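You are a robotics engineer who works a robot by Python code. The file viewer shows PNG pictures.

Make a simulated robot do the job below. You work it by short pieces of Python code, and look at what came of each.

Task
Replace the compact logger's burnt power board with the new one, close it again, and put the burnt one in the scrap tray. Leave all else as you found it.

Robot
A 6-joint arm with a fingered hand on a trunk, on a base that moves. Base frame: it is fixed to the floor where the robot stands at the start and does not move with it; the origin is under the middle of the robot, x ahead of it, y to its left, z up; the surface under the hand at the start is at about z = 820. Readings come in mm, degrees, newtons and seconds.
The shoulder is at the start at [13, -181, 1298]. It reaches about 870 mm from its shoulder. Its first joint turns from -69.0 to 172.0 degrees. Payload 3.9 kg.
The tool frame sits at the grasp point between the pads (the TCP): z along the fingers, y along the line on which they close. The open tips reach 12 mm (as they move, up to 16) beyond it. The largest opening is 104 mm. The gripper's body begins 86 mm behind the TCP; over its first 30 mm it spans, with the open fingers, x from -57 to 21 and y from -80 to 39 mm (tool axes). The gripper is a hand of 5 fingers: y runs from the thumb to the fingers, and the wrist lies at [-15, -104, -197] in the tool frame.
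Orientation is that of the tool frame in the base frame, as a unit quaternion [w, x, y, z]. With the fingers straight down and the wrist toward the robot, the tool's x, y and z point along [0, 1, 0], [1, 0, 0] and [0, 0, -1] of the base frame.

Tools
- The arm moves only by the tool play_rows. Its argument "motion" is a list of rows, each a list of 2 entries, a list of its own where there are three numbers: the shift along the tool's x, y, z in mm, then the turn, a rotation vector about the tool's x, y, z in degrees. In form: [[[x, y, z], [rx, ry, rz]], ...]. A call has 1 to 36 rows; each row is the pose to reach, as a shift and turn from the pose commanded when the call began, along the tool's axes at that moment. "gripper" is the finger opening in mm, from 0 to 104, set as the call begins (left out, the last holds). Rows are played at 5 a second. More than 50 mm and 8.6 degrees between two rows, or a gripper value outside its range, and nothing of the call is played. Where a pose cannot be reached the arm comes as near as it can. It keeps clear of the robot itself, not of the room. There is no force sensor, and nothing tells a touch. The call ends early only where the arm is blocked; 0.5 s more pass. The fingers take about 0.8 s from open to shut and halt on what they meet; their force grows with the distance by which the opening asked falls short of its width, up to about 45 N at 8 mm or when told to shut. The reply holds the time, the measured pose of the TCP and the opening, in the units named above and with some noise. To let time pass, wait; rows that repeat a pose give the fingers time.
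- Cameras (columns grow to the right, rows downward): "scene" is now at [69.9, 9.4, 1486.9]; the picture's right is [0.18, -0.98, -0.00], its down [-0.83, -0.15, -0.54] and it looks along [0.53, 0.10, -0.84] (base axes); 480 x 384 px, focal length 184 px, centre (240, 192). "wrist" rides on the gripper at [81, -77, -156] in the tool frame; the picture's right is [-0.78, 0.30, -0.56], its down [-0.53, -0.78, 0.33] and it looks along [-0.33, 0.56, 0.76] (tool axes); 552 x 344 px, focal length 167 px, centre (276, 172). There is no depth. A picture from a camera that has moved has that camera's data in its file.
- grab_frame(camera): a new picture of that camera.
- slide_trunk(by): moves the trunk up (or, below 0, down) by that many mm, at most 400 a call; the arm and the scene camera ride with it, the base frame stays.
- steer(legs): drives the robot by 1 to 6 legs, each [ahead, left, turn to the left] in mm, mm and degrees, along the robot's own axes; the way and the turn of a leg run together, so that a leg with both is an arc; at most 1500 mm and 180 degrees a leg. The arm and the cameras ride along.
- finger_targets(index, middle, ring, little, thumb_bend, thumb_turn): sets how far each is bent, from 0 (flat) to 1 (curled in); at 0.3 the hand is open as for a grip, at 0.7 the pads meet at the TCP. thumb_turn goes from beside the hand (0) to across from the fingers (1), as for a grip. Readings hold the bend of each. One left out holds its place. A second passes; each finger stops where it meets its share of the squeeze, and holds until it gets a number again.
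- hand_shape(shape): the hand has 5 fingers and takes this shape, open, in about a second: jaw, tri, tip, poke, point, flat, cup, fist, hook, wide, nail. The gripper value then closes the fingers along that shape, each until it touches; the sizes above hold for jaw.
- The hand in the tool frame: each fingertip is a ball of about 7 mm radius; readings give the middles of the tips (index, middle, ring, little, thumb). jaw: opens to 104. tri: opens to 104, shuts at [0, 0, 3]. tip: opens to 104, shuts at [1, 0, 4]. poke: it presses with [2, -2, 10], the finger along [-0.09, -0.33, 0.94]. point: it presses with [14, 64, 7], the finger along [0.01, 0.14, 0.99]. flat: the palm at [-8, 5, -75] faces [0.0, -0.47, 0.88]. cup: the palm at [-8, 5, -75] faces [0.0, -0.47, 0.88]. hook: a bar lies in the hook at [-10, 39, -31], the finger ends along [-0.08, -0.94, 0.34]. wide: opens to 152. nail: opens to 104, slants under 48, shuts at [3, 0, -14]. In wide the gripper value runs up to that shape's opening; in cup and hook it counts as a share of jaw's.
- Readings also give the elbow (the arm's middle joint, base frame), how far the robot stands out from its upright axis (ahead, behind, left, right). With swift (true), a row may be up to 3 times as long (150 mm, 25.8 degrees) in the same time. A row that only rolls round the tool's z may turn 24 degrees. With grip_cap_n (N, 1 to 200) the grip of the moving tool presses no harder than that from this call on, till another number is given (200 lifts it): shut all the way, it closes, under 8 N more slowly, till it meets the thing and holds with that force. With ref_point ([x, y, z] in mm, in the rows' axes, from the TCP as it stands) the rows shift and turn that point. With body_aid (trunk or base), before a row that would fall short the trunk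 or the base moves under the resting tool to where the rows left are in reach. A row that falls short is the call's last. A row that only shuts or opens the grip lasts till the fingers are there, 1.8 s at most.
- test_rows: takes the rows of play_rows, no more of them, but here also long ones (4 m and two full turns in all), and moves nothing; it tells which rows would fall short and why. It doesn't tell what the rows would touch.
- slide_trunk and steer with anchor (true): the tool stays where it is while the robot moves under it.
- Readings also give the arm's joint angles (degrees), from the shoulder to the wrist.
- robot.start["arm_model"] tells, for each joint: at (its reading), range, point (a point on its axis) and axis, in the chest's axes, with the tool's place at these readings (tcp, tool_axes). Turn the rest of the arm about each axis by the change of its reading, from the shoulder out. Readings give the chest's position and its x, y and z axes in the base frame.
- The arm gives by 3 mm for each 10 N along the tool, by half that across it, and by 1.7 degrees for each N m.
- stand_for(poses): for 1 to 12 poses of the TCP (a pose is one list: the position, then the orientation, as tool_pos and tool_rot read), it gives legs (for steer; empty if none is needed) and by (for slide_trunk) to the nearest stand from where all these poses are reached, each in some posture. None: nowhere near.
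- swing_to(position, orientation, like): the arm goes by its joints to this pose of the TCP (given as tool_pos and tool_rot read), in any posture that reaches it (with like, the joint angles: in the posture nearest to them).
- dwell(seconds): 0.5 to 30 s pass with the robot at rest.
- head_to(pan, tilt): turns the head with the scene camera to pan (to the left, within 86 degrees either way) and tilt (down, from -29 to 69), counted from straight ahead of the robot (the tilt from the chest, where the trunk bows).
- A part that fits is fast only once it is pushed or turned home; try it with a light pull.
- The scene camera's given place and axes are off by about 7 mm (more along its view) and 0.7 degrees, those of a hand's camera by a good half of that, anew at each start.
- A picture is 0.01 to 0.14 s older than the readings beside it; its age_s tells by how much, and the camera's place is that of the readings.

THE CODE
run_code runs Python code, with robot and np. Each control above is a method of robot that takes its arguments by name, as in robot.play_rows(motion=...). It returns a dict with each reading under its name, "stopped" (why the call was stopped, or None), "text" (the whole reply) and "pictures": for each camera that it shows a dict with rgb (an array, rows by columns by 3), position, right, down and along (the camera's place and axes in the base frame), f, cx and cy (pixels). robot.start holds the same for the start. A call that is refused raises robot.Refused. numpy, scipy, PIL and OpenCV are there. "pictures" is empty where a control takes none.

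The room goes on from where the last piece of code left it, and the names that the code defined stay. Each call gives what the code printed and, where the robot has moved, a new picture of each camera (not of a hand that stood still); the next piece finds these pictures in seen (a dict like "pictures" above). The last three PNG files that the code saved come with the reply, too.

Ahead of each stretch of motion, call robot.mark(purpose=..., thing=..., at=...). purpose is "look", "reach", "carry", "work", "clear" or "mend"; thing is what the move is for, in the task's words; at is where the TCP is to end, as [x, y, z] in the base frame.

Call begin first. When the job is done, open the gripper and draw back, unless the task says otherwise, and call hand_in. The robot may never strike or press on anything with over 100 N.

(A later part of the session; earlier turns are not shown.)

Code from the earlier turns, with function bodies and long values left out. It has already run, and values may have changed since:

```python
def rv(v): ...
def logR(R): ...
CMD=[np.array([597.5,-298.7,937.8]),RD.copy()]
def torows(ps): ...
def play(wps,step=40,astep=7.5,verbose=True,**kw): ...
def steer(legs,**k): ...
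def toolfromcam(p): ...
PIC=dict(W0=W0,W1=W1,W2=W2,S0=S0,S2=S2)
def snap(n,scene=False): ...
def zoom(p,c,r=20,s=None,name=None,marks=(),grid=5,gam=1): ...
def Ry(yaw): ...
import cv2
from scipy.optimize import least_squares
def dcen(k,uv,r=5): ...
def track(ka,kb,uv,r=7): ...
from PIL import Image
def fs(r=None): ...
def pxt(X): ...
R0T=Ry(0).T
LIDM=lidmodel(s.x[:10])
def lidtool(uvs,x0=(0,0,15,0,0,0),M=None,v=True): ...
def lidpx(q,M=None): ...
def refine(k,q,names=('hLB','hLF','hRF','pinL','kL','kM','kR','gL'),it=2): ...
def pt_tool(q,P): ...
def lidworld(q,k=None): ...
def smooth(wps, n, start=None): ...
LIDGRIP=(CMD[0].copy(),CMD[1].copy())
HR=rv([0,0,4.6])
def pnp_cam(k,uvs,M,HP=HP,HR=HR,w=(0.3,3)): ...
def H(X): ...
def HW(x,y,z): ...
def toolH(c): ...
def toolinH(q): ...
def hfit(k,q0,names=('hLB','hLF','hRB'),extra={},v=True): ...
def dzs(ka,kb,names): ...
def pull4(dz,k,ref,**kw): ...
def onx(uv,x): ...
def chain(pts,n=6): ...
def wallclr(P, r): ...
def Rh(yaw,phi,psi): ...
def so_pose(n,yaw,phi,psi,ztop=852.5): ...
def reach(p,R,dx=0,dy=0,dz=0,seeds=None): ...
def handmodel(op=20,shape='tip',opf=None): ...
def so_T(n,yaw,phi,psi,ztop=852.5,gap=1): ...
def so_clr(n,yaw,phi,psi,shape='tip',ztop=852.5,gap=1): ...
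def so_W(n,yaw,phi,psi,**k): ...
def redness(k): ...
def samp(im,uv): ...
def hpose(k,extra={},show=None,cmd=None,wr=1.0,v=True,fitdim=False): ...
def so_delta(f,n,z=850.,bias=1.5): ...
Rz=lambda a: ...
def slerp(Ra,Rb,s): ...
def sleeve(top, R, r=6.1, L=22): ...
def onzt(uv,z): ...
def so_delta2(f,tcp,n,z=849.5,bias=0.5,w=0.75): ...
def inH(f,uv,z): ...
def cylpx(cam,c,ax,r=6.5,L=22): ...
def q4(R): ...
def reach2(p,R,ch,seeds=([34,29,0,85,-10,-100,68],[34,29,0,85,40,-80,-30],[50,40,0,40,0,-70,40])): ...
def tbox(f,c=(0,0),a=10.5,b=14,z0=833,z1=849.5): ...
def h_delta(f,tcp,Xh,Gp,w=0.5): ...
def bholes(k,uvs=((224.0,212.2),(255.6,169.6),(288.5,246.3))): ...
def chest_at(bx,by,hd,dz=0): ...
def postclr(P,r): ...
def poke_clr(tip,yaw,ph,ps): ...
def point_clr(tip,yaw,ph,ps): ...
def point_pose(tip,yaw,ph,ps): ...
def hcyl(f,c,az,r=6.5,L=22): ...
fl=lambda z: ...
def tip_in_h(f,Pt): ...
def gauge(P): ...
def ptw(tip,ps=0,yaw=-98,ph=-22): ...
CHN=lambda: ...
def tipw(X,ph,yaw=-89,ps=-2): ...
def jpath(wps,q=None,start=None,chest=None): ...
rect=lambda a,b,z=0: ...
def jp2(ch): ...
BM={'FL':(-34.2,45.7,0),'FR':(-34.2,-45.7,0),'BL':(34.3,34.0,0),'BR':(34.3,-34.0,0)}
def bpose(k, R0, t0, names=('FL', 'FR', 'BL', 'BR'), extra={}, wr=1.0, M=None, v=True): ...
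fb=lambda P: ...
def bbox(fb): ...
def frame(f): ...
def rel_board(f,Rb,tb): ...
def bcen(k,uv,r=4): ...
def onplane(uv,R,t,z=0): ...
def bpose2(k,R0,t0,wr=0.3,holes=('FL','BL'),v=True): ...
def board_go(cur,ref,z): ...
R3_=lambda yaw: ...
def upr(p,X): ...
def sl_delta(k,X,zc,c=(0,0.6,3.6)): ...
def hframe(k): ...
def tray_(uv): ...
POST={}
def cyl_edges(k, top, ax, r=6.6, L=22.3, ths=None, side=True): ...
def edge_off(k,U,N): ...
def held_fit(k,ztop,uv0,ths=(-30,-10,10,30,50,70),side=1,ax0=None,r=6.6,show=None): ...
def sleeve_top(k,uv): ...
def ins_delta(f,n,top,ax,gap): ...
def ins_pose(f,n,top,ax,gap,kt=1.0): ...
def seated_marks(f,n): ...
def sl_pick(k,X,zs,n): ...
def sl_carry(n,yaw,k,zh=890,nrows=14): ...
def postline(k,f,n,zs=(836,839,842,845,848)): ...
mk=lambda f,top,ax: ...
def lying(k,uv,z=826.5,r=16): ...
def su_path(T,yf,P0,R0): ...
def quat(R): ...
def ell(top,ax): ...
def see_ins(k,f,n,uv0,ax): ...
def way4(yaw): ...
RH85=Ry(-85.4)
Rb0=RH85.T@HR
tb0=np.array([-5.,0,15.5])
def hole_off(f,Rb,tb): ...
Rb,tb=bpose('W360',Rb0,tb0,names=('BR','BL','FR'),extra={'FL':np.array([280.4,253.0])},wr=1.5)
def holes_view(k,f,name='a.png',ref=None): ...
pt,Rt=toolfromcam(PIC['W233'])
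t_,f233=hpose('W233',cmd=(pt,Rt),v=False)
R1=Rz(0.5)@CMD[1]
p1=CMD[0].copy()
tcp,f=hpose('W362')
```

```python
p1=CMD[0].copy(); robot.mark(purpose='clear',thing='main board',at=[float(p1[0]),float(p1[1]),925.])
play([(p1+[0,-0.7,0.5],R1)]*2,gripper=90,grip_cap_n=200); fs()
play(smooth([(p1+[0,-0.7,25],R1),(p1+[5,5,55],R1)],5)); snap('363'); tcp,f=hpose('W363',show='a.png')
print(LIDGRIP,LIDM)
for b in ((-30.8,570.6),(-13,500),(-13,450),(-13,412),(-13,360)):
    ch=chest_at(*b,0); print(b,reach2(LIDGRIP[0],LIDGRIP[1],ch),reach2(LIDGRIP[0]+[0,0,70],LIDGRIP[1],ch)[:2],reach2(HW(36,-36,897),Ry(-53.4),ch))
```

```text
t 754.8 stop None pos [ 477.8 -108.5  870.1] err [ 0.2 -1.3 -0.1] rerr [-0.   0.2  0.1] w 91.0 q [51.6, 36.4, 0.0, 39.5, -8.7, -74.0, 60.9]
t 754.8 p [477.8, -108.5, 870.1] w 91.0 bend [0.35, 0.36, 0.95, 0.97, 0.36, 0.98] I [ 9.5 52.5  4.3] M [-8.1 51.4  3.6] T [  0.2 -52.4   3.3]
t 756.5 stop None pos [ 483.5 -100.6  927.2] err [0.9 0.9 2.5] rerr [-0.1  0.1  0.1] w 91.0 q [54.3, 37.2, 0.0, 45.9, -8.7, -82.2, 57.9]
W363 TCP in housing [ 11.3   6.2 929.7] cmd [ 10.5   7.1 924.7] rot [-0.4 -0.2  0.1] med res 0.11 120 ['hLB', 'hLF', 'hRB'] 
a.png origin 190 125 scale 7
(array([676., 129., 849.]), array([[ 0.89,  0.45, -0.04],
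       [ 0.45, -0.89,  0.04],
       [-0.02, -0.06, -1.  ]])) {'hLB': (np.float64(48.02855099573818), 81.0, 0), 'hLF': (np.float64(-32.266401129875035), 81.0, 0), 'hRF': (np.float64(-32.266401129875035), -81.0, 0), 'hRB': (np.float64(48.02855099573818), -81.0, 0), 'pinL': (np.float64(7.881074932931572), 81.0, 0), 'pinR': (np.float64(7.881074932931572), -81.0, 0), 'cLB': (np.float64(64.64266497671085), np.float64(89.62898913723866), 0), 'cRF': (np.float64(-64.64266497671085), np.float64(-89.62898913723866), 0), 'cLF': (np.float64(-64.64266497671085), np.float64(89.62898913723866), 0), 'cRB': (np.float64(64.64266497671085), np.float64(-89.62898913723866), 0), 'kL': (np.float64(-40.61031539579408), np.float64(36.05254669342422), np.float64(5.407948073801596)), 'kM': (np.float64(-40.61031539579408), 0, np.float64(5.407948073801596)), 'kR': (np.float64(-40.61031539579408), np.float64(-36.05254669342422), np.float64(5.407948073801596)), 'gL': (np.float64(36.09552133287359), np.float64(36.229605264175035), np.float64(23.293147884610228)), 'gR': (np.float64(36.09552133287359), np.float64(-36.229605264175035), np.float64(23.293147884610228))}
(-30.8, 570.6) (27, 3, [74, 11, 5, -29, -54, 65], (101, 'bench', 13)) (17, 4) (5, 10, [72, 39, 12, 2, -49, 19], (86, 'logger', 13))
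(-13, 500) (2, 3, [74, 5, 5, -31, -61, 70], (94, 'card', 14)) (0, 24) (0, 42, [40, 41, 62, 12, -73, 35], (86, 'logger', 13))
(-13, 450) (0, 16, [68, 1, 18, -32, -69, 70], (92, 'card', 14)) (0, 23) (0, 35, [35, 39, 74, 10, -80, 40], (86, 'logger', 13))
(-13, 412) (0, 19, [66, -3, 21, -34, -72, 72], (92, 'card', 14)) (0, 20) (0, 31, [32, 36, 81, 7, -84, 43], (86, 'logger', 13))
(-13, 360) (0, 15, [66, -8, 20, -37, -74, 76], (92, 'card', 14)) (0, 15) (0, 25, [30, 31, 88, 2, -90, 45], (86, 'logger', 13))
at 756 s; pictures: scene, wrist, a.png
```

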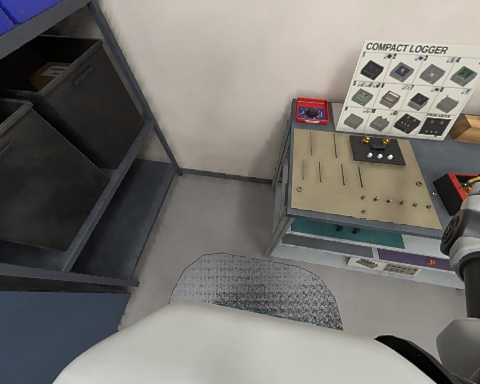

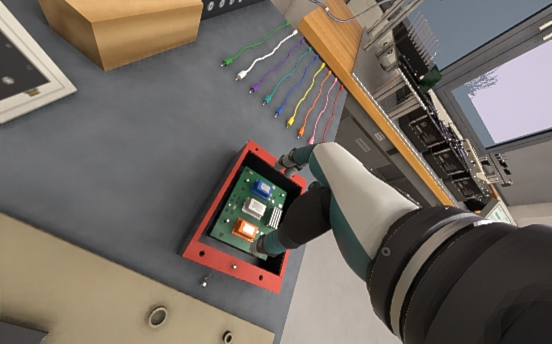

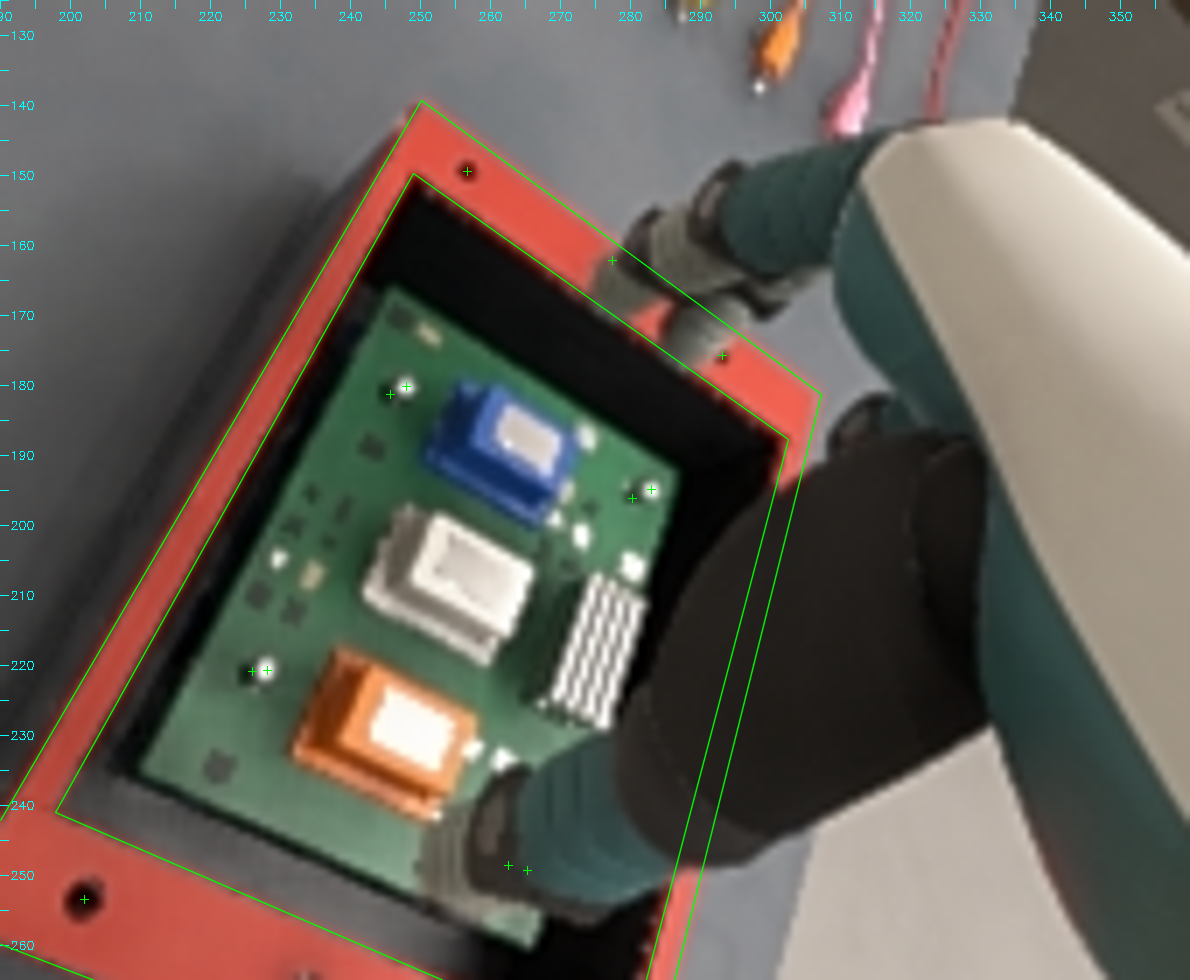

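```python
def plugmarks(f):
    out=[]
    for y in (-33.7,0,33.7):
        out.append(pxt(f(np.array([(4.7+a*13,y+b*8,871.5-879) for a,b in ((1,1),(1,-1),(-1,-1),(-1,1),(1,1))]))))
    return out
pt,Rt=toolfromcam(PIC['W225']); t_,f225=hpose('W225',cmd=(pt,Rt))
a=zoom('W225',pxt(f225(np.array([5,0,-10.])))[0],(32,40),s=10,gam=0.8,marks=plugmarks(f225)); b=zoom('W363',pxt(f(np.array([5,0,-10.])))[0],(32,40),s=10,gam=0.8,marks=plugmarks(f))
Image.fromarray(np.hstack([a,b])).save('a.png')
ims=[]
for n in range(208,224):
    k='W%d'%n
    if k in PIC:
        pt,Rt=toolfromcam(PIC[k]); print(k,pt.round(1),np.round(logR(Ry(0).T@Rt),1))
        im=zoom(k,(276,205),(55,55),s=3,gam=0.8); cv2.putText(im,k,(240,320),0,.7,(255,255,0),2); ims.append(im)
while len(ims)%4: ims.append(ims[0]*0)
Image.fromarray(np.vstack([np.hstack(ims[i:i+4]) for i in range(0,len(ims),4)])).save('b.png')
```

```text
W225 TCP in housing [  9.1  -1.3 906.1] cmd [  7.6  -0.8 903.9] rot [-0.4 -0.   0.1] med res 0.12 115 ['hLB', 'hLF', 'hRB'] 
W208 [ 470.  -108.7  918.3] [-0.  -2.3 -1.5]
W209 [ 469.3 -108.9  917.1] [-0.2 -2.3 -1.4]
W210 [ 468.3 -108.3  900.7] [-3.   0.3  0.8]
W211 [ 470.3 -107.8  905.5] [-2.9  0.2  0.7]
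W212 [ 466.6 -107.7  899.4] [-4.5  0.7  1.6]
W213 [ 466.9 -108.4  901.8] [-4.5  0.6  1.5]
W214 [ 467.5 -108.6  917.4] [-7.5  0.7  1.4]
W215 [ 499.  -146.4  926.5] [-4.3  3.1 61. ]
W216 [ 499.  -146.2  905.1] [-4.1  3.  60.8]
W217 [ 496.9 -145.   903. ] [-4.2  3.  61. ]
W218 [ 497.7 -148.5  909.9] [-4.4  3.  60.9]
W219 [ 498.9 -146.2  923. ] [-4.   2.9 60.8]
W220 [674.4 124.9 877.4] [ 2.5  1.5 61.1]
W221 [676.3 127.4 854.5] [ 3.1  1.  62.8]
W222 [676.1 127.2 854.6] [ 3.1  1.1 62.8]
W223 [675.9 129.1 881.1] [ 3.4  1.3 62.9]
at 756 s; pictures: a.png, b.png
```

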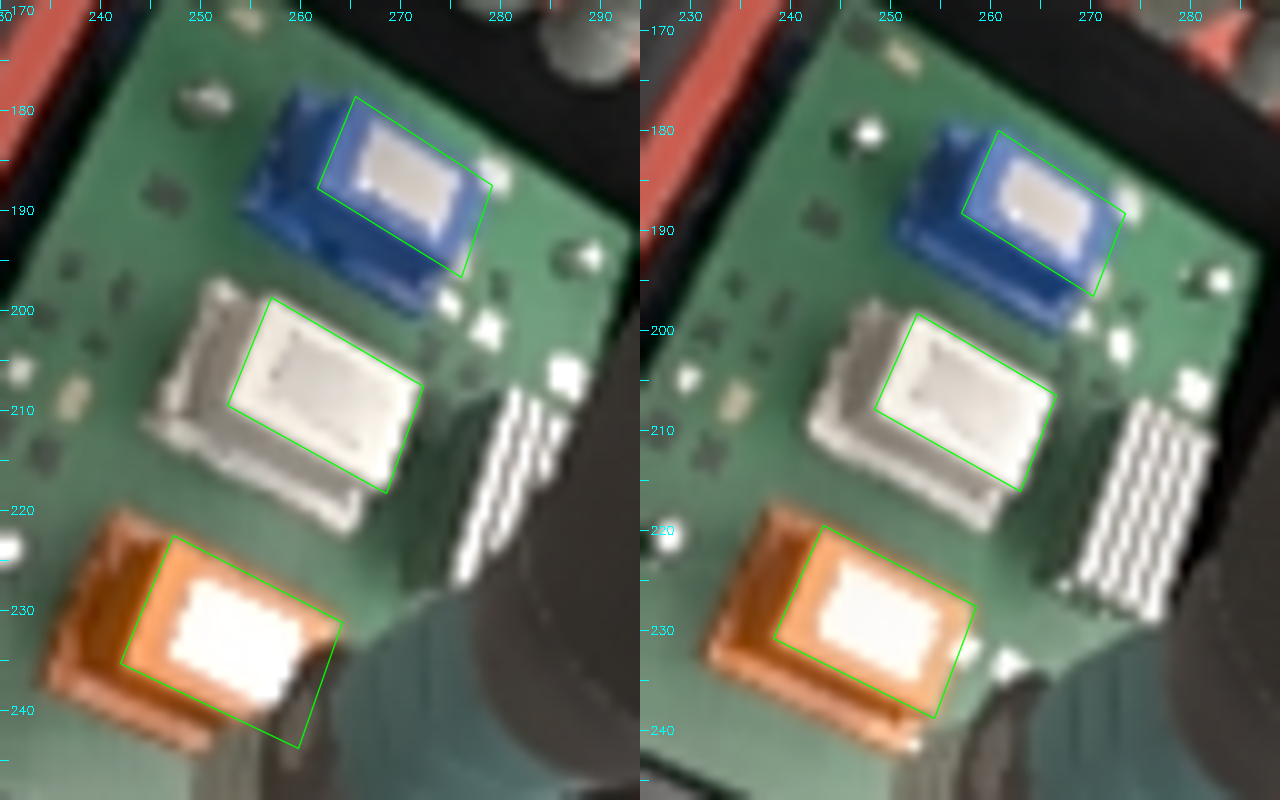

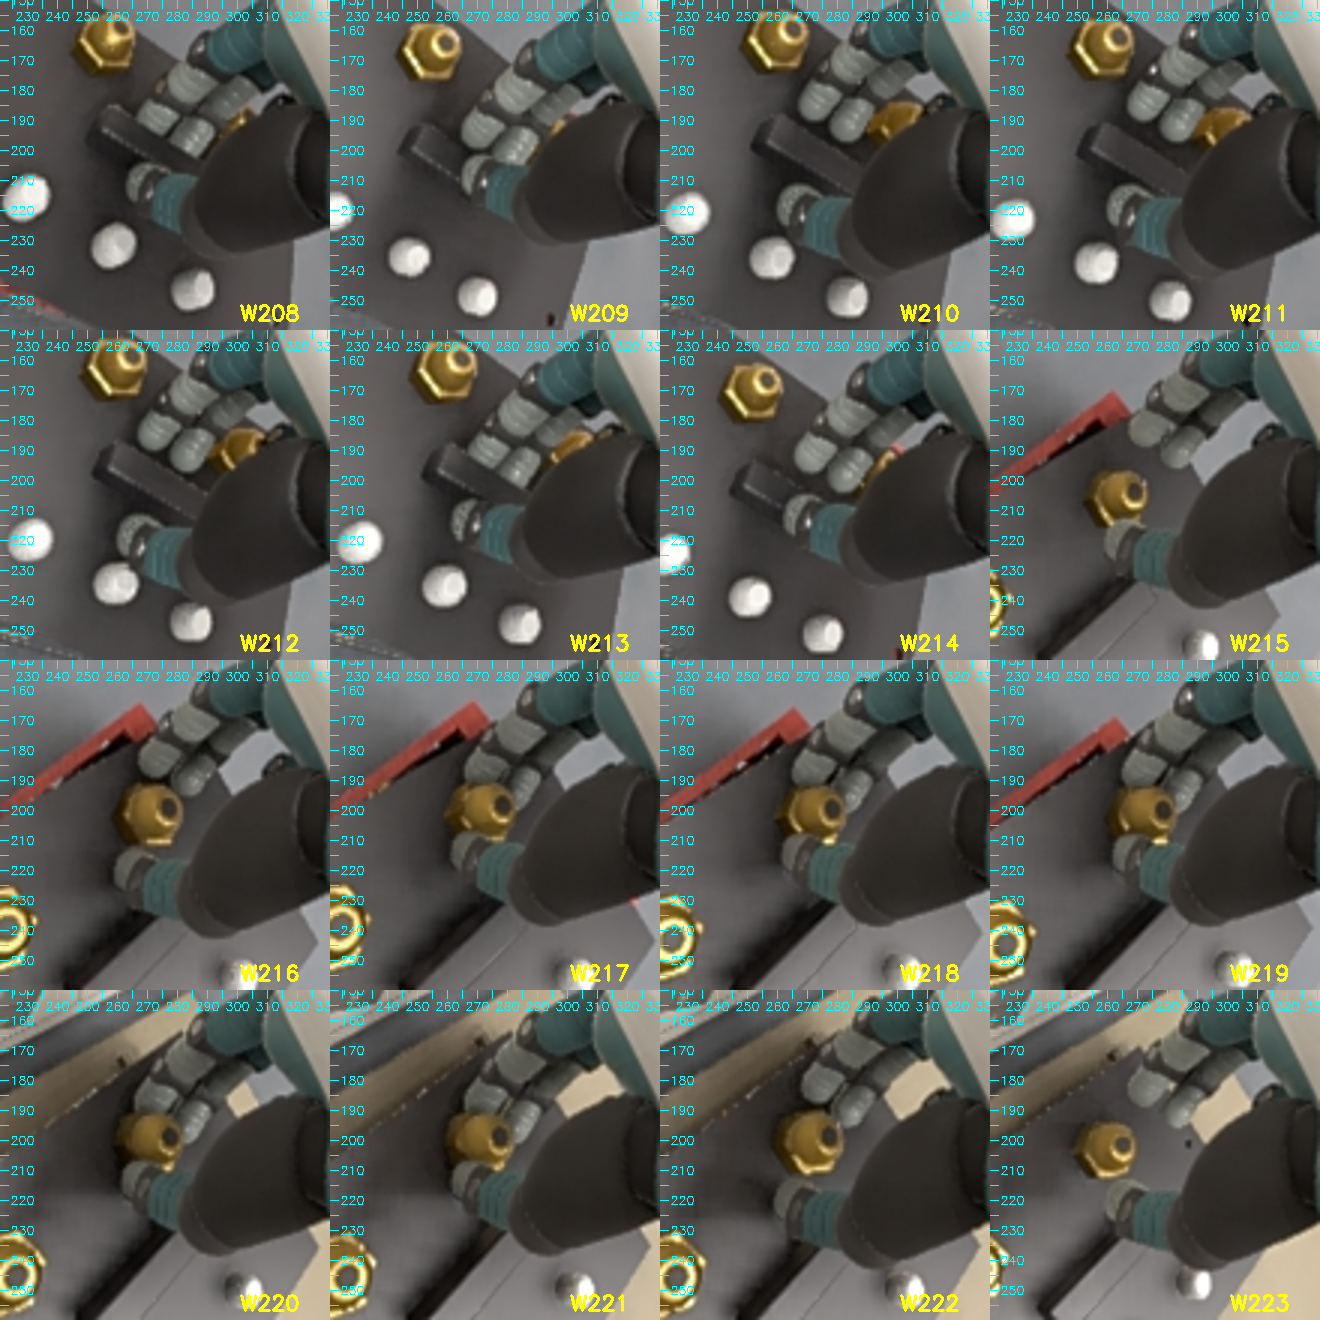

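```python
def lidq(k,pl,Rl):
    pt,Rt=toolfromcam(PIC[k]); return np.r_[Rt.T@(np.array(pl,float)-pt),logR(R0T.T@Rt.T@Rl)]
q223=refine('W223',lidq('W223',(639,162,839),Rz(.5))); PL,RLd=lidworld(q223,'W223')
G=PL+RLd@np.array([36.1,-36.2,0]); print(G)
robot.mark(purpose='reach',thing='lid',at=[676.,127.,853.])
steer([[17.5,-135,0.1]])
RG=Ry(-57.5); p0,R0=CMD[0].copy(),CMD[1].copy()
w=[(np.array([570,-90,935.]),slerp(R0,RG,.4)),(np.array([660,90,915.]),slerp(R0,RG,.93)),(np.r_[G[:2],884],RG)]
t=robot.test_rows(motion=torows(w+[(np.r_[G[:2],850],RG)]))['text']; o=jpath(w+[(np.r_[G[:2],850],RG)]); print(t,max(x[0] for x in o),min(x[2] for x in o))
if t.startswith('every'):
    play(smooth(w,16),gripper=31,astep=8.4); fs(); snap('364',True)
    q=refine('W364',lidq('W364',PL,RLd)); lidworld(q,'W364'); zoom('W364',(262,215),(80,65),gam=0.8,name='a.png',marks=list(lidpx(q).values()))
```

```text
W223 in tool [-13.4 -44.3  27.2] rot [ -0.4 -14.1  61.7] {'hLB': 1.6, 'hLF': 1.2, 'hRF': 2.4, 'pinL': 0.2, 'kL': 0.2, 'kM': 2.4, 'kR': 1.3, 'gL': 2.3}
  lid world [642.9 163.6 856.8] [-4.6 -9.1 -1. ] corner z {'cLF': 839.5, 'cRF': 853.5, 'cLB': 860.0, 'cRB': 874.1}
[677.62 127.12 865.34]
None [-15.5, 434.4, 0.1] [502.2, -235.3, 926.8] [0.0, 0.999, 0.047, -0.002] [561.0, 311.0, 289.0, 749.0] [-25.2, 433.2, 1203.9]
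every row is in reach
fingertips at the last pose, as now bent (base frame): [[713.0, 88.0, 846.0], [699.0, 79.0, 846.0], [653.0, 120.0, 905.0], [643.0, 115.0, 912.0], [649.0, 172.0, 847.0]] 0.0 (97, 'bench', 13)
t 762.9 stop None pos [677.6 126.3 884.8] err [-0.  -0.8  0.8] rerr [-0.1  0.2 -0.1] w 29.2 q [59.9, -0.5, 0.0, 40.4, -31.9, -77.3, 59.7]
t 762.9 p [677.6, 126.3, 884.8] w 29.2 bend [0.58, 0.58, 0.95, 0.96, 0.59, 1.0] I [ 9.2 22.2  3.7] M [-8.1 23.3  4.3] T [  0.2 -22.6   3.5]
W364 in tool [ -8.3 -49.2  26.3] rot [  3.4 -12.4  57.2] {'hLB': 1.9, 'hRF': 6.1, 'pinL': 0.8, 'kL': 0.6, 'kM': 1.6, 'kR': 3.6, 'gL': 0.3}
  lid world [643.8 164.2 857.4] [ -2.8 -11.8  -0.1] corner z {'cLF': 839.8, 'cRF': 848.5, 'cLB': 866.3, 'cRB': 875.0}
a.png origin 182 150 scale 7
at 763 s; pictures: scene, wrist, a.png
```

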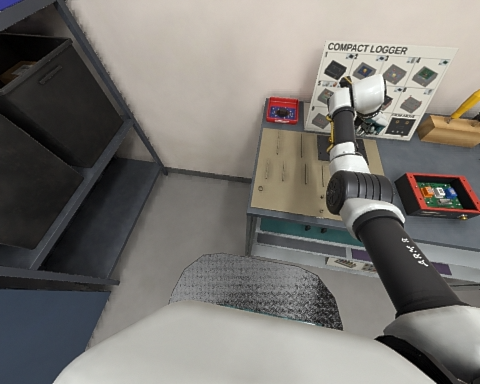

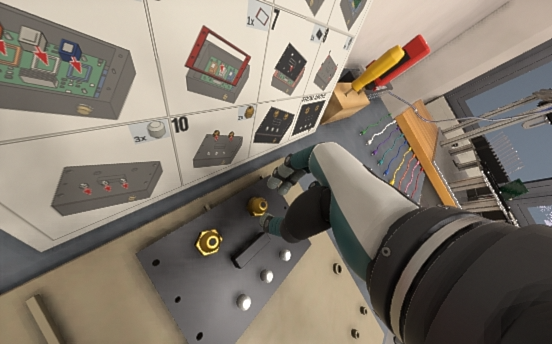

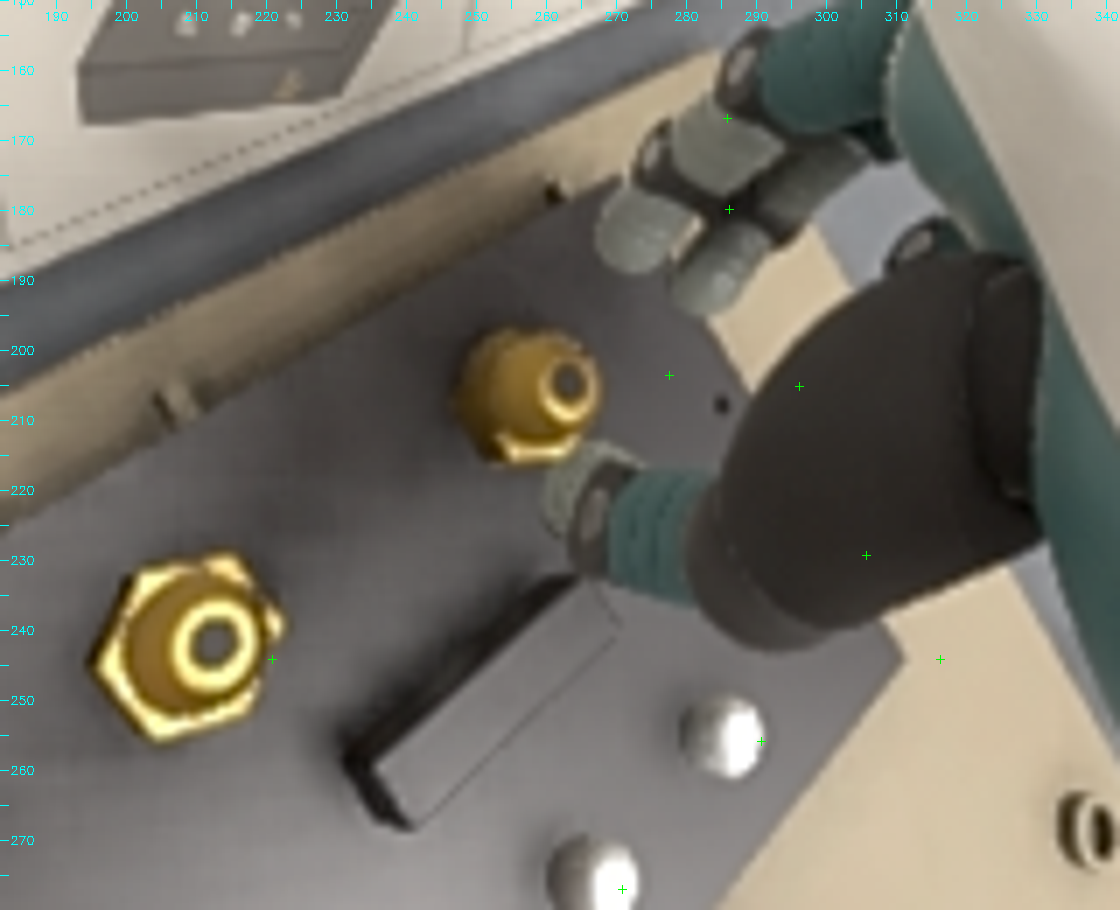

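```python
q=lidtool({'gR':(263.3,205.0),'gL':(212.6,242.2),'kR':(285.2,255.2),'kM':(266.8,275.8),'kL':(245,301.5),'hRF':(285.1,207.8),'hLB':(156.7,262.5),'pinL':(177.8,299.5),'hLF':(199.5,336)},x0=lidq('W364',(639,162,839),Rz(.5)))
q=refine('W364',q,names=('hLB','hRF','pinL','kL','kM','kR','gL','gR')); PL,RLd=lidworld(q,'W364')
zoom('W364',(235,255),(100,88),gam=0.8,name='a.png',marks=list(lidpx(q).values())); print(pt_tool(q,(36.1,-36.2,0)))
for k in ('W216','W217','W219','W220','W221','W222'):
    qq=q.copy(); qq[:3]+=np.array([0,0,14.8])-pt_tool(q,(36.1,-36.2,0))
    print(k,dcen(k,np.array([278.,198.7]),3)+.5)
```

```text
in tool [-10.  -50.1  47.6] rot [ 0.9 -0.6 59. ] res 22.0
W364 in tool [-10.3 -50.6  43.6] rot [-1.8  1.5 58.6] {'hLB': 0.3, 'hRF': 4.5, 'pinL': 0.9, 'kL': 0.9, 'kM': 0.4, 'kR': 0.4, 'gL': 0.7, 'gR': 0.8}
  lid world [641.3 164.3 840.1] [-0.8  2.3  1.1] corner z {'cLF': 841.4, 'cRF': 843.9, 'cLB': 836.3, 'cRB': 838.8}
a.png origin 135 167 scale 5
[ 1.64 -0.92 44.42]
W216 [277.24 199.27]
W217 [278.65 198.39]
W219 [278.79 200.16]
W220 [277.71 199.05]
W221 [277.65 198.92]
W222 [277.39 198.79]
at 763 s; pictures: a.png
```

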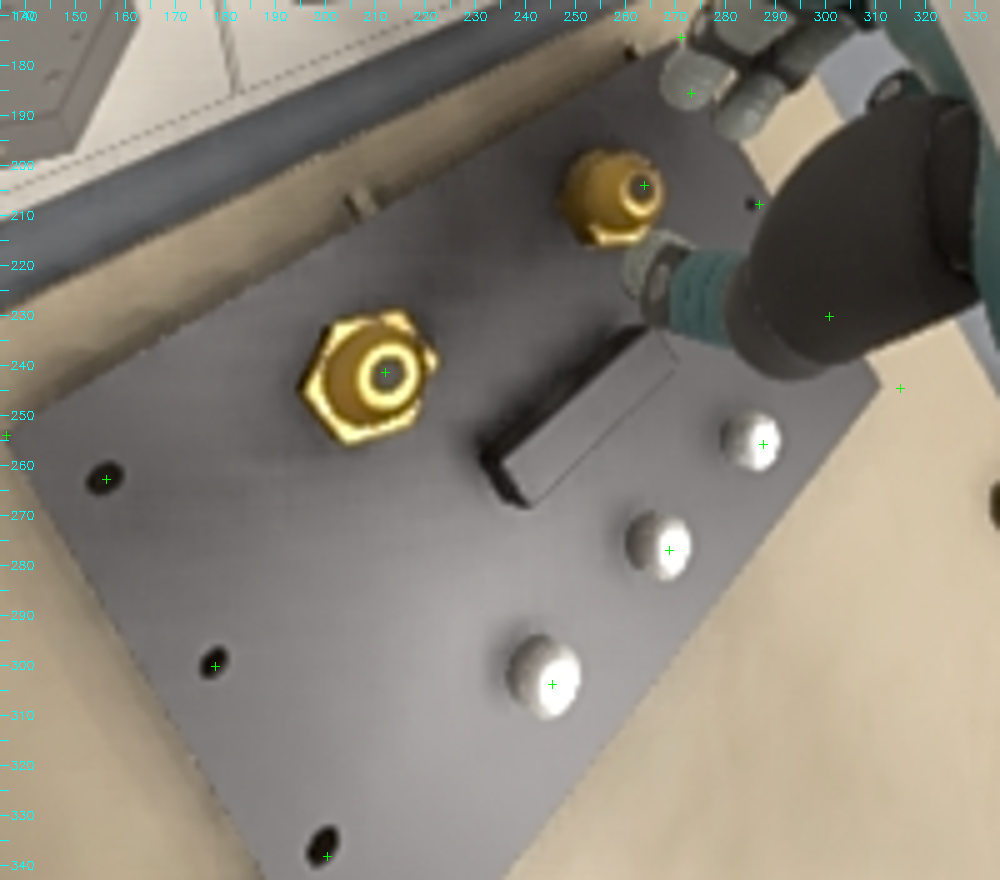

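```python
uvs={n:dcen('W364',np.array(u)-.5,3)+.5 for n,u in {'gR':(263.3,205.0),'gL':(212.6,242.2),'pinR':(285.1,207.8),'hLB':(156.2,262.5),'pinL':(177.8,299.5),'hLF':(199.5,336)}.items()}
uvs.update({'kR':(285.2,255.2),'kM':(266.8,275.8),'kL':(244,302)})
q=lidtool(uvs,q); U=lidpx(q); print({n:(U[n]-uvs[n]).round(1).tolist() for n in uvs}); PL,RLd=lidworld(q,'W364'); print(pt_tool(q,(36.1,-36.2,0)))
gt=onzt(np.array([278.3,199.]),14.8-23.3); print('gland axis wanted in tool',gt)
print(np.round(pxt(pt_tool(q,(36.1,-36.2,23.3))),1))
```

```text
in tool [ -9.9 -50.2  46.8] rot [ 0.5 -0.7 58.9] res 0.4
{'gR': [0.1, -0.1], 'gL': [-0.1, -0.1], 'pinR': [-0.1, -0.1], 'hLB': [-0.2, -0.1], 'pinL': [0.2, 0.0], 'hLF': [0.2, -0.2], 'kR': [-0.2, -0.0], 'kM': [0.0, 0.3], 'kL': [-0.0, 0.4]}
  lid world [641.9 164.3 836.9] [ 0.1 -0.6  1.3] corner z {'cLF': 836.4, 'cRF': 836.1, 'cLB': 837.8, 'cRB': 837.4}
[ 2.32 -0.6  46.37]
gland axis wanted in tool [ 0.94  0.56 -8.5 ]
[[263.4 204.6]]
at 763 s; pictures: none, as the robot has not moved
```

```python
tg=CMD[0]+CMD[1]@np.array([1.4,-1.2,31.4]); RG=CMD[1].copy()
play(smooth([(tg+[0,0,14],RG),(tg,RG)],6)); fs(); snap('365'); c=dcen('W365',np.array([277.8,198.7]),3)+.5; print(c)
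if np.linalg.norm(c-[278.3,199])<1.8:
    play([(tg,RG)]*2,gripper=0,grip_cap_n=4); fs(); snap('366'); print(dcen('W366',c-.5,3)+.5)
    ims=[]
    for k in ('W216','W217','W365','W366'):
        im=zoom(k,(274,202),(24,24),s=10,gam=0.7); cv2.putText(im,k,(400,460),0,.7,(255,255,0),2); ims.append(im)
    Image.fromarray(np.vstack([np.hstack(ims[:2]),np.hstack(ims[2:])])).save('a.png')
else: zoom('W365',(274,202),(24,24),gam=0.7,name='a.png')
```

```text
t 764.4 stop None pos [677.8 129.6 851.4] err [-0.4  0.7 -1.2] rerr [-0.1  0.2 -0.1] w 29.2 q [59.3, -0.6, 0.0, 35.4, -32.8, -72.6, 62.8]
t 764.4 p [677.8, 129.6, 851.4] w 29.2 bend [0.58, 0.58, 0.95, 0.96, 0.59, 1.0] I [ 9.2 22.2  3.7] M [-8.1 23.3  4.3] T [  0.2 -22.6   3.5]
[278.67 199.86]
t 765.5 stop None pos [677.6 129.5 851.9] err [-0.6  0.6 -0.7] rerr [-0.1  0.1 -0.1] w 15.5 q [59.3, -0.6, 0.0, 35.5, -32.9, -72.7, 62.8]
t 765.5 p [677.6, 129.5, 851.9] w 15.5 bend [0.62, 0.63, 0.97, 0.98, 0.63, 1.0] I [ 9.  15.6  4.8] M [-7.8 16.6  3.9] T [  0.6 -18.7   3.5]
[278.01 200.26]
at 766 s; pictures: scene, wrist, a.png
```

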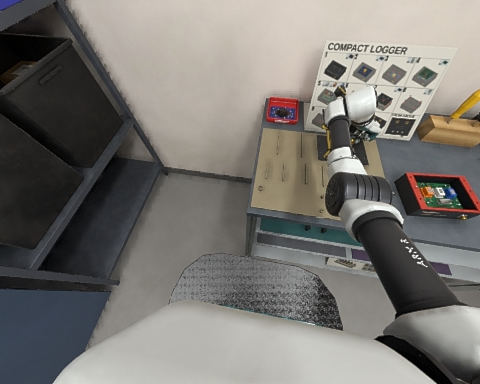

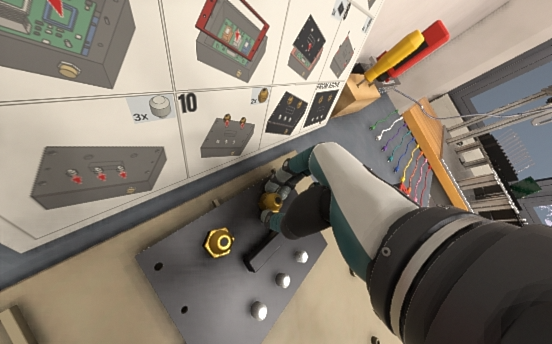

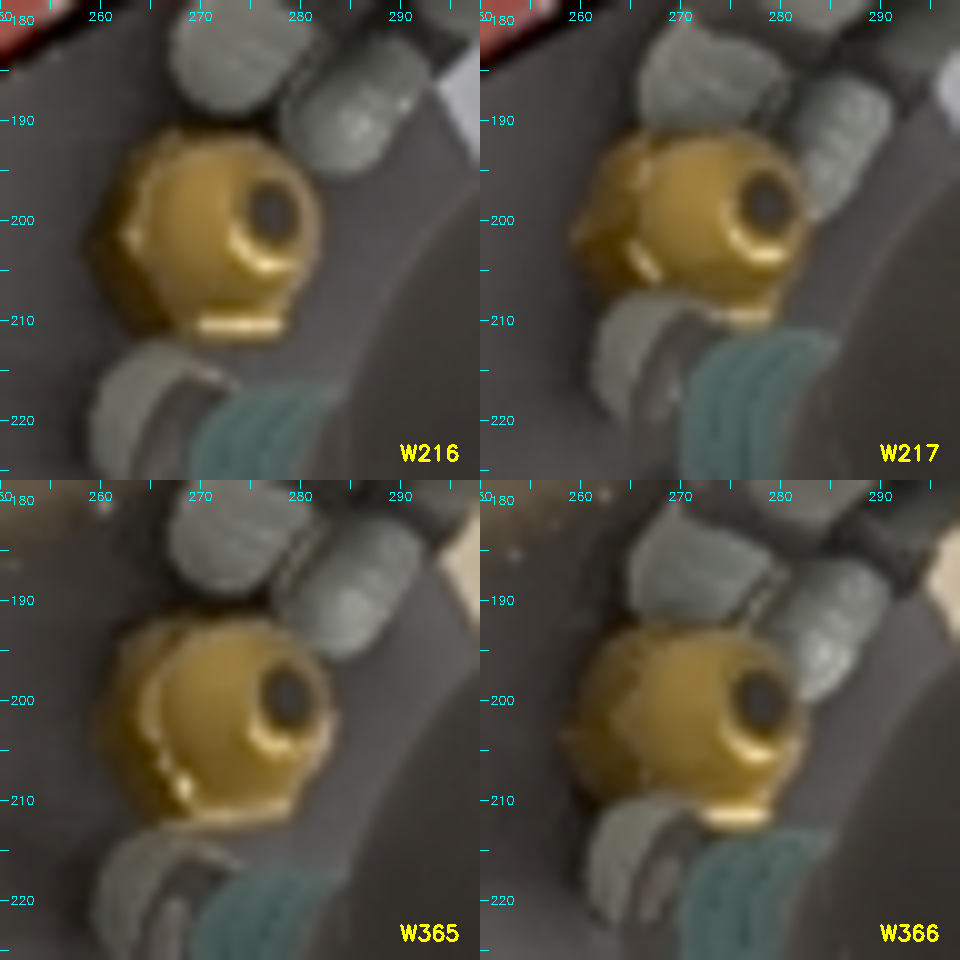

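```python
def lidfit(k,q,names=('hLB','hLF','pinL','pinR','hRF','hRB','gL','gR'),skip=(),knobs=True,v=True,extra={}):
    im=PIC[k]['rgb'].astype('f4').mean(2)
    for it in range(2):
        U=lidpx(q); uvs=dict(extra)
        for n in names:
            u=U[n]
            if n in skip or not(9<u[0]<543 and 9<u[1]<338): continue
            c=dcen(k,u-.5,3 if n[0]=='g' else 4)
            if c is not None and np.linalg.norm(c+.5-u)<(6 if it==0 else 2): uvs[n]=c+.5
        if knobs:
            for n in ('kL','kM','kR'):
                c=U[n].copy()
                if c[1]>330: continue
                g=np.mgrid[-12:12.1:.5,-12:12.1:.5].reshape(2,-1).T; rr=np.hypot(*g.T)
                for j in range(3):
                    vv=samp(im,c+g); A=np.c_[g,np.ones(len(g))]; m=(rr>10)&(rr<12); bg=A@np.linalg.lstsq(A[m],vv[m],rcond=None)[0]
                    from scipy.spatial import ConvexHull
                    w=(np.abs(vv-bg)>22)&(rr<10)
                    if w.sum()<30: break
                    hull=cv2.convexHull(g[w].astype('f4')); M=cv2.moments(hull); c=c+[M['m10']/M['m00'],M['m01']/M['m00']]
                uvs[n]=c
        P=np.array([LIDM[n] for n in uvs],float); UU=np.array(list(uvs.values()),float); wt=np.array([0.4 if n[0]=='k' else 1 for n in uvs])[:,None]
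        s=least_squares(lambda x:((pxt((P@rv(x[3:]).T)@R0T.T+x[:3])-UU)*wt).ravel(),q,loss='soft_l1',f_scale=.3); q=s.x
    U=lidpx(q)
    if v: print(k,'in tool',np.round(q[:3],1),'rot',np.round(q[3:],1),'gland',pt_tool(q,(36.1,-36.2,0)).round(1),{n:round(float(np.linalg.norm(U[n]-uvs[n])),1) for n in uvs})
    return q
q0=q.copy(); q0[:3]+=np.array([1,-0.5,14.5])-pt_tool(q,(36.1,-36.2,0))
qa=lidfit('W366',q0,skip=('pinR','hRF','hRB'))
robot.mark(purpose='carry',thing='lid',at=[float(v) for v in HW(36,-36,897)])
play([(tg,RG)]*2,gripper=0,grip_cap_n=20); fs()
play([(tg+[0,0,z],RG) for z in (2,5,9,14,20,26)]); fs(); snap('367')
print(dcen('W367',np.array([277.8,199.7]),3)+.5)
qq=qa.copy(); qq[3:]=logR(rv([3,-4,0])@rv(qa[3:])); qq[:3]+=pt_tool(qa,(36.1,-36.2,0))-pt_tool(qq,(36.1,-36.2,0))
zoom('W367',(235,255),(100,88),gam=0.8,name='a.png',marks=list(lidpx(qa).values()))
```

```text
W366 in tool [-11.5 -49.9  16.4] rot [ 0.8 -1.1 59.1] gland [ 0.9 -0.3 15.7] {'hLB': 0.1, 'pinL': 0.2, 'gL': 0.1, 'gR': 0.1, 'kL': 0.4, 'kM': 0.4, 'kR': 0.3}
t 766.5 stop None pos [677.7 129.4 851.4] err [-0.5  0.5 -1.2] rerr [-0.2  0.2 -0.3] w 14.9 q [59.3, -0.6, 0.0, 35.4, -32.9, -72.7, 63.0]
t 766.5 p [677.7, 129.4, 851.4] w 14.9 bend [0.63, 0.65, 1.0, 1.0, 0.63, 1.0] I [ 9.9 14.6  3.7] M [-7.3 13.9  3. ] T [ -0.4 -16.8   3.1]
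t 768.4 stop None pos [679.5 127.9 880.1] err [ 1.3 -1.   1.5] rerr [-0.3  0.  -0.1] w 13.3 q [59.7, -0.7, 0.0, 39.6, -32.5, -76.4, 60.4]
t 768.4 p [679.5, 127.9, 880.1] w 13.3 bend [0.63, 0.67, 1.0, 1.0, 0.63, 1.0] I [ 9.5 14.1  4.2] M [-9.6 12.6  2.8] T [ -1.5 -17.3   3.6]
[277.9  199.91]
a.png origin 135 167 scale 5
at 768 s; pictures: scene, wrist, a.png
```

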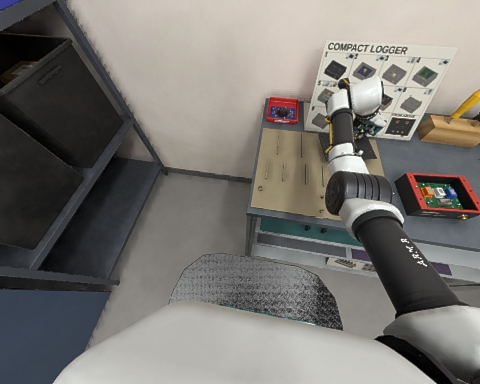

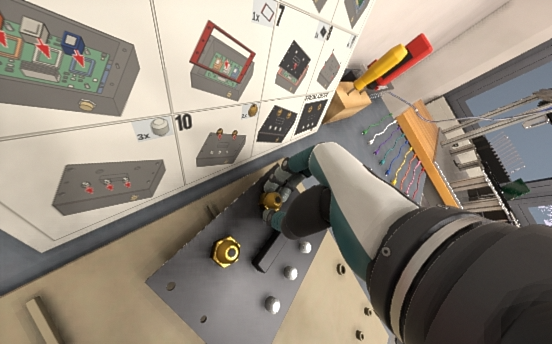

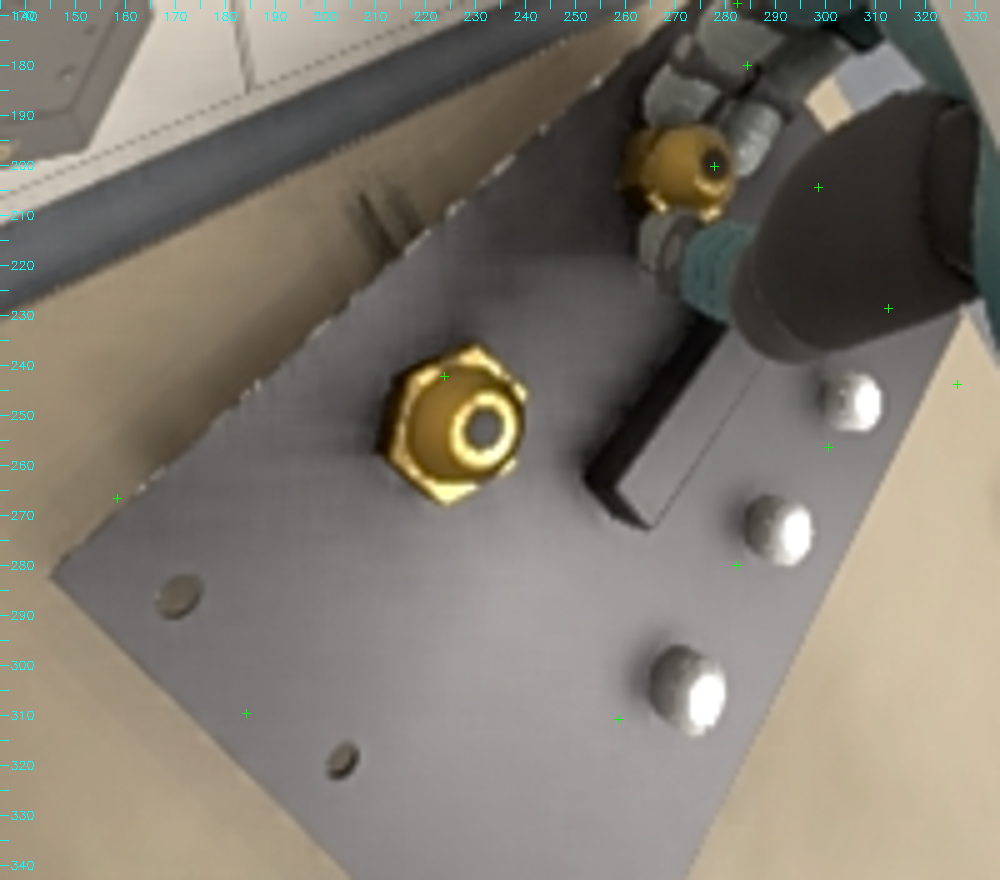

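```python
k='W367'
def hole_any(k,u,r=5):
    im=PIC[k]['rgb'].astype('f4'); c=np.array(u,float); g=np.mgrid[-r-2:r+2.1:.25,-r-2:r+2.1:.25].reshape(2,-1).T; rr=np.hypot(*g.T)
    for j in range(4):
        V=np.stack([samp(im[...,i],c+g) for i in range(3)],1); A=np.c_[g,np.ones(len(g))]; m=(rr>r+.5)&(rr<r+2); bg=A@np.linalg.lstsq(A[m],V[m],rcond=None)[0]
        D=V-bg; d=np.abs(D).mean(1)+2*np.abs(D[:,0]-D[:,2]); w=(d>0.45*np.percentile(d[rr<r],90))&(rr<r+.5)
        M=cv2.moments(cv2.convexHull(g[w].astype('f4'))); c=c+[M['m10']/M['m00'],M['m01']/M['m00']]
    return c
uvs={'hLB':hole_any(k,(171,286),6),'pinL':hole_any(k,(203.5,319),5),'gL':dcen(k,np.array([231.3,252.5]),3)+.5,'gR':(277.9,199.9),'kR':(305.3,247.3),'kM':(290.6,272.7),'kL':(272.6,305),'cLB':(145,282.5)}
q=lidtool(uvs,qa); U=lidpx(q); print({n:(U[n]-uvs[n]).round(1).tolist() for n in uvs}); lidworld(q,k); print(pt_tool(q,(36.1,-36.2,0)))
ims=[]
for kk in ('W366','W367','W219','W220'):
    im=zoom(kk,(272,202),(20,20),s=12,gam=0.7); cv2.putText(im,kk,(400,460),0,.7,(255,255,0),2); ims.append(im)
Image.fromarray(np.vstack([np.hstack(ims[:2]),np.hstack(ims[2:])])).save('a.png')
```

```text
in tool [-19.  -45.9  17.7] rot [ 0.3 -2.7 69. ] res 0.9
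{'hLB': [-0.1, -0.1], 'pinL': [0.0, 0.0], 'gL': [0.1, 0.9], 'gR': [-0.1, -0.4], 'kR': [-0.3, -0.0], 'kM': [0.1, 0.1], 'kL': [0.1, 0.0], 'cLB': [0.0, -0.2]}
  lid world [637.7 155.7 861.2] [-1.3 -2.3 11.4] corner z {'cLF': 856.4, 'cRF': 861.0, 'cLB': 861.3, 'cRB': 865.9}
[ 1.68  0.76 15.49]
at 768 s; pictures: a.png
```

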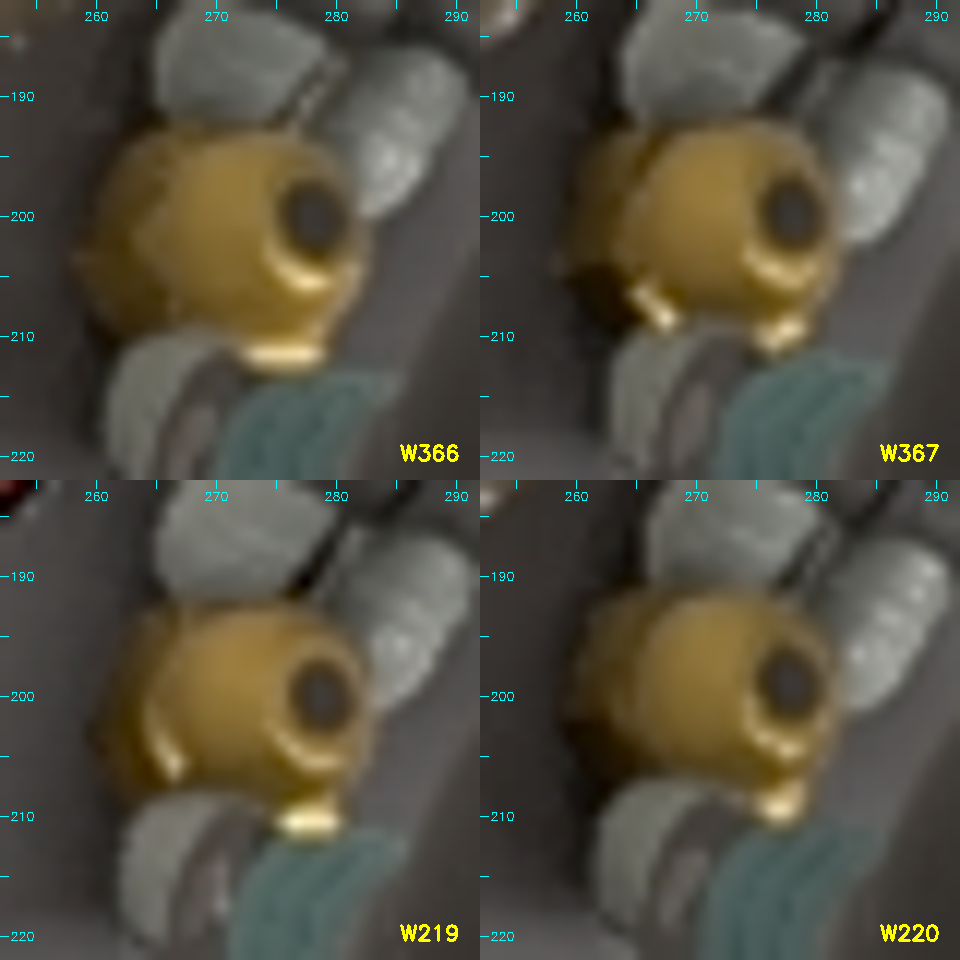

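```python
def lid_goal(q,pl,Rl):
    R=Rl@rv(q[3:]).T@R0T.T; return np.array(pl,float)-R@q[:3],R
pg,Rg=lid_goal(q,HW(0,0,900),HR); print(pg,logR(Ry(-64.4).T@Rg))
p0,R0=CMD[0].copy(),CMD[1].copy()
w=[(p0+[-4,-4,30],slerp(R0,Rg,.3)),(p0+[-35,-55,50],slerp(R0,Rg,.6)),(pg+[25,45,15],slerp(R0,Rg,.95)),(pg+[2,4,8],Rg),(pg,Rg)]
o=jpath(w); print(max(x[0] for x in o),min(x[2] for x in o))
play(smooth(w,20)); fs(); snap('368',True)
zoom('W368',(245,255),(110,88),gam=0.8,name='a.png',marks=list(lidpx(q).values()))
```

```text
[ 510.37 -142.91  915.54] [ 1.96 -1.64 -0.03]
0.0 (105, 'logger', 13)
t 773.3 stop None pos [ 510.2 -144.   914.8] err [-0.2 -1.1 -0.7] rerr [ 0.2 -0.   0. ] w 13.4 q [39.1, 35.9, 0.0, 73.6, 2.3, -90.6, 47.9]
t 773.3 p [510.2, -144.0, 914.8] w 13.4 bend [0.63, 0.67, 1.0, 1.0, 0.63, 1.0] I [ 7.7 15.2  3.9] M [-9.6 12.6  2.8] T [ -1.5 -17.3   3.6]
a.png origin 135 167 scale 5
at 773 s; pictures: scene, wrist, a.png
```

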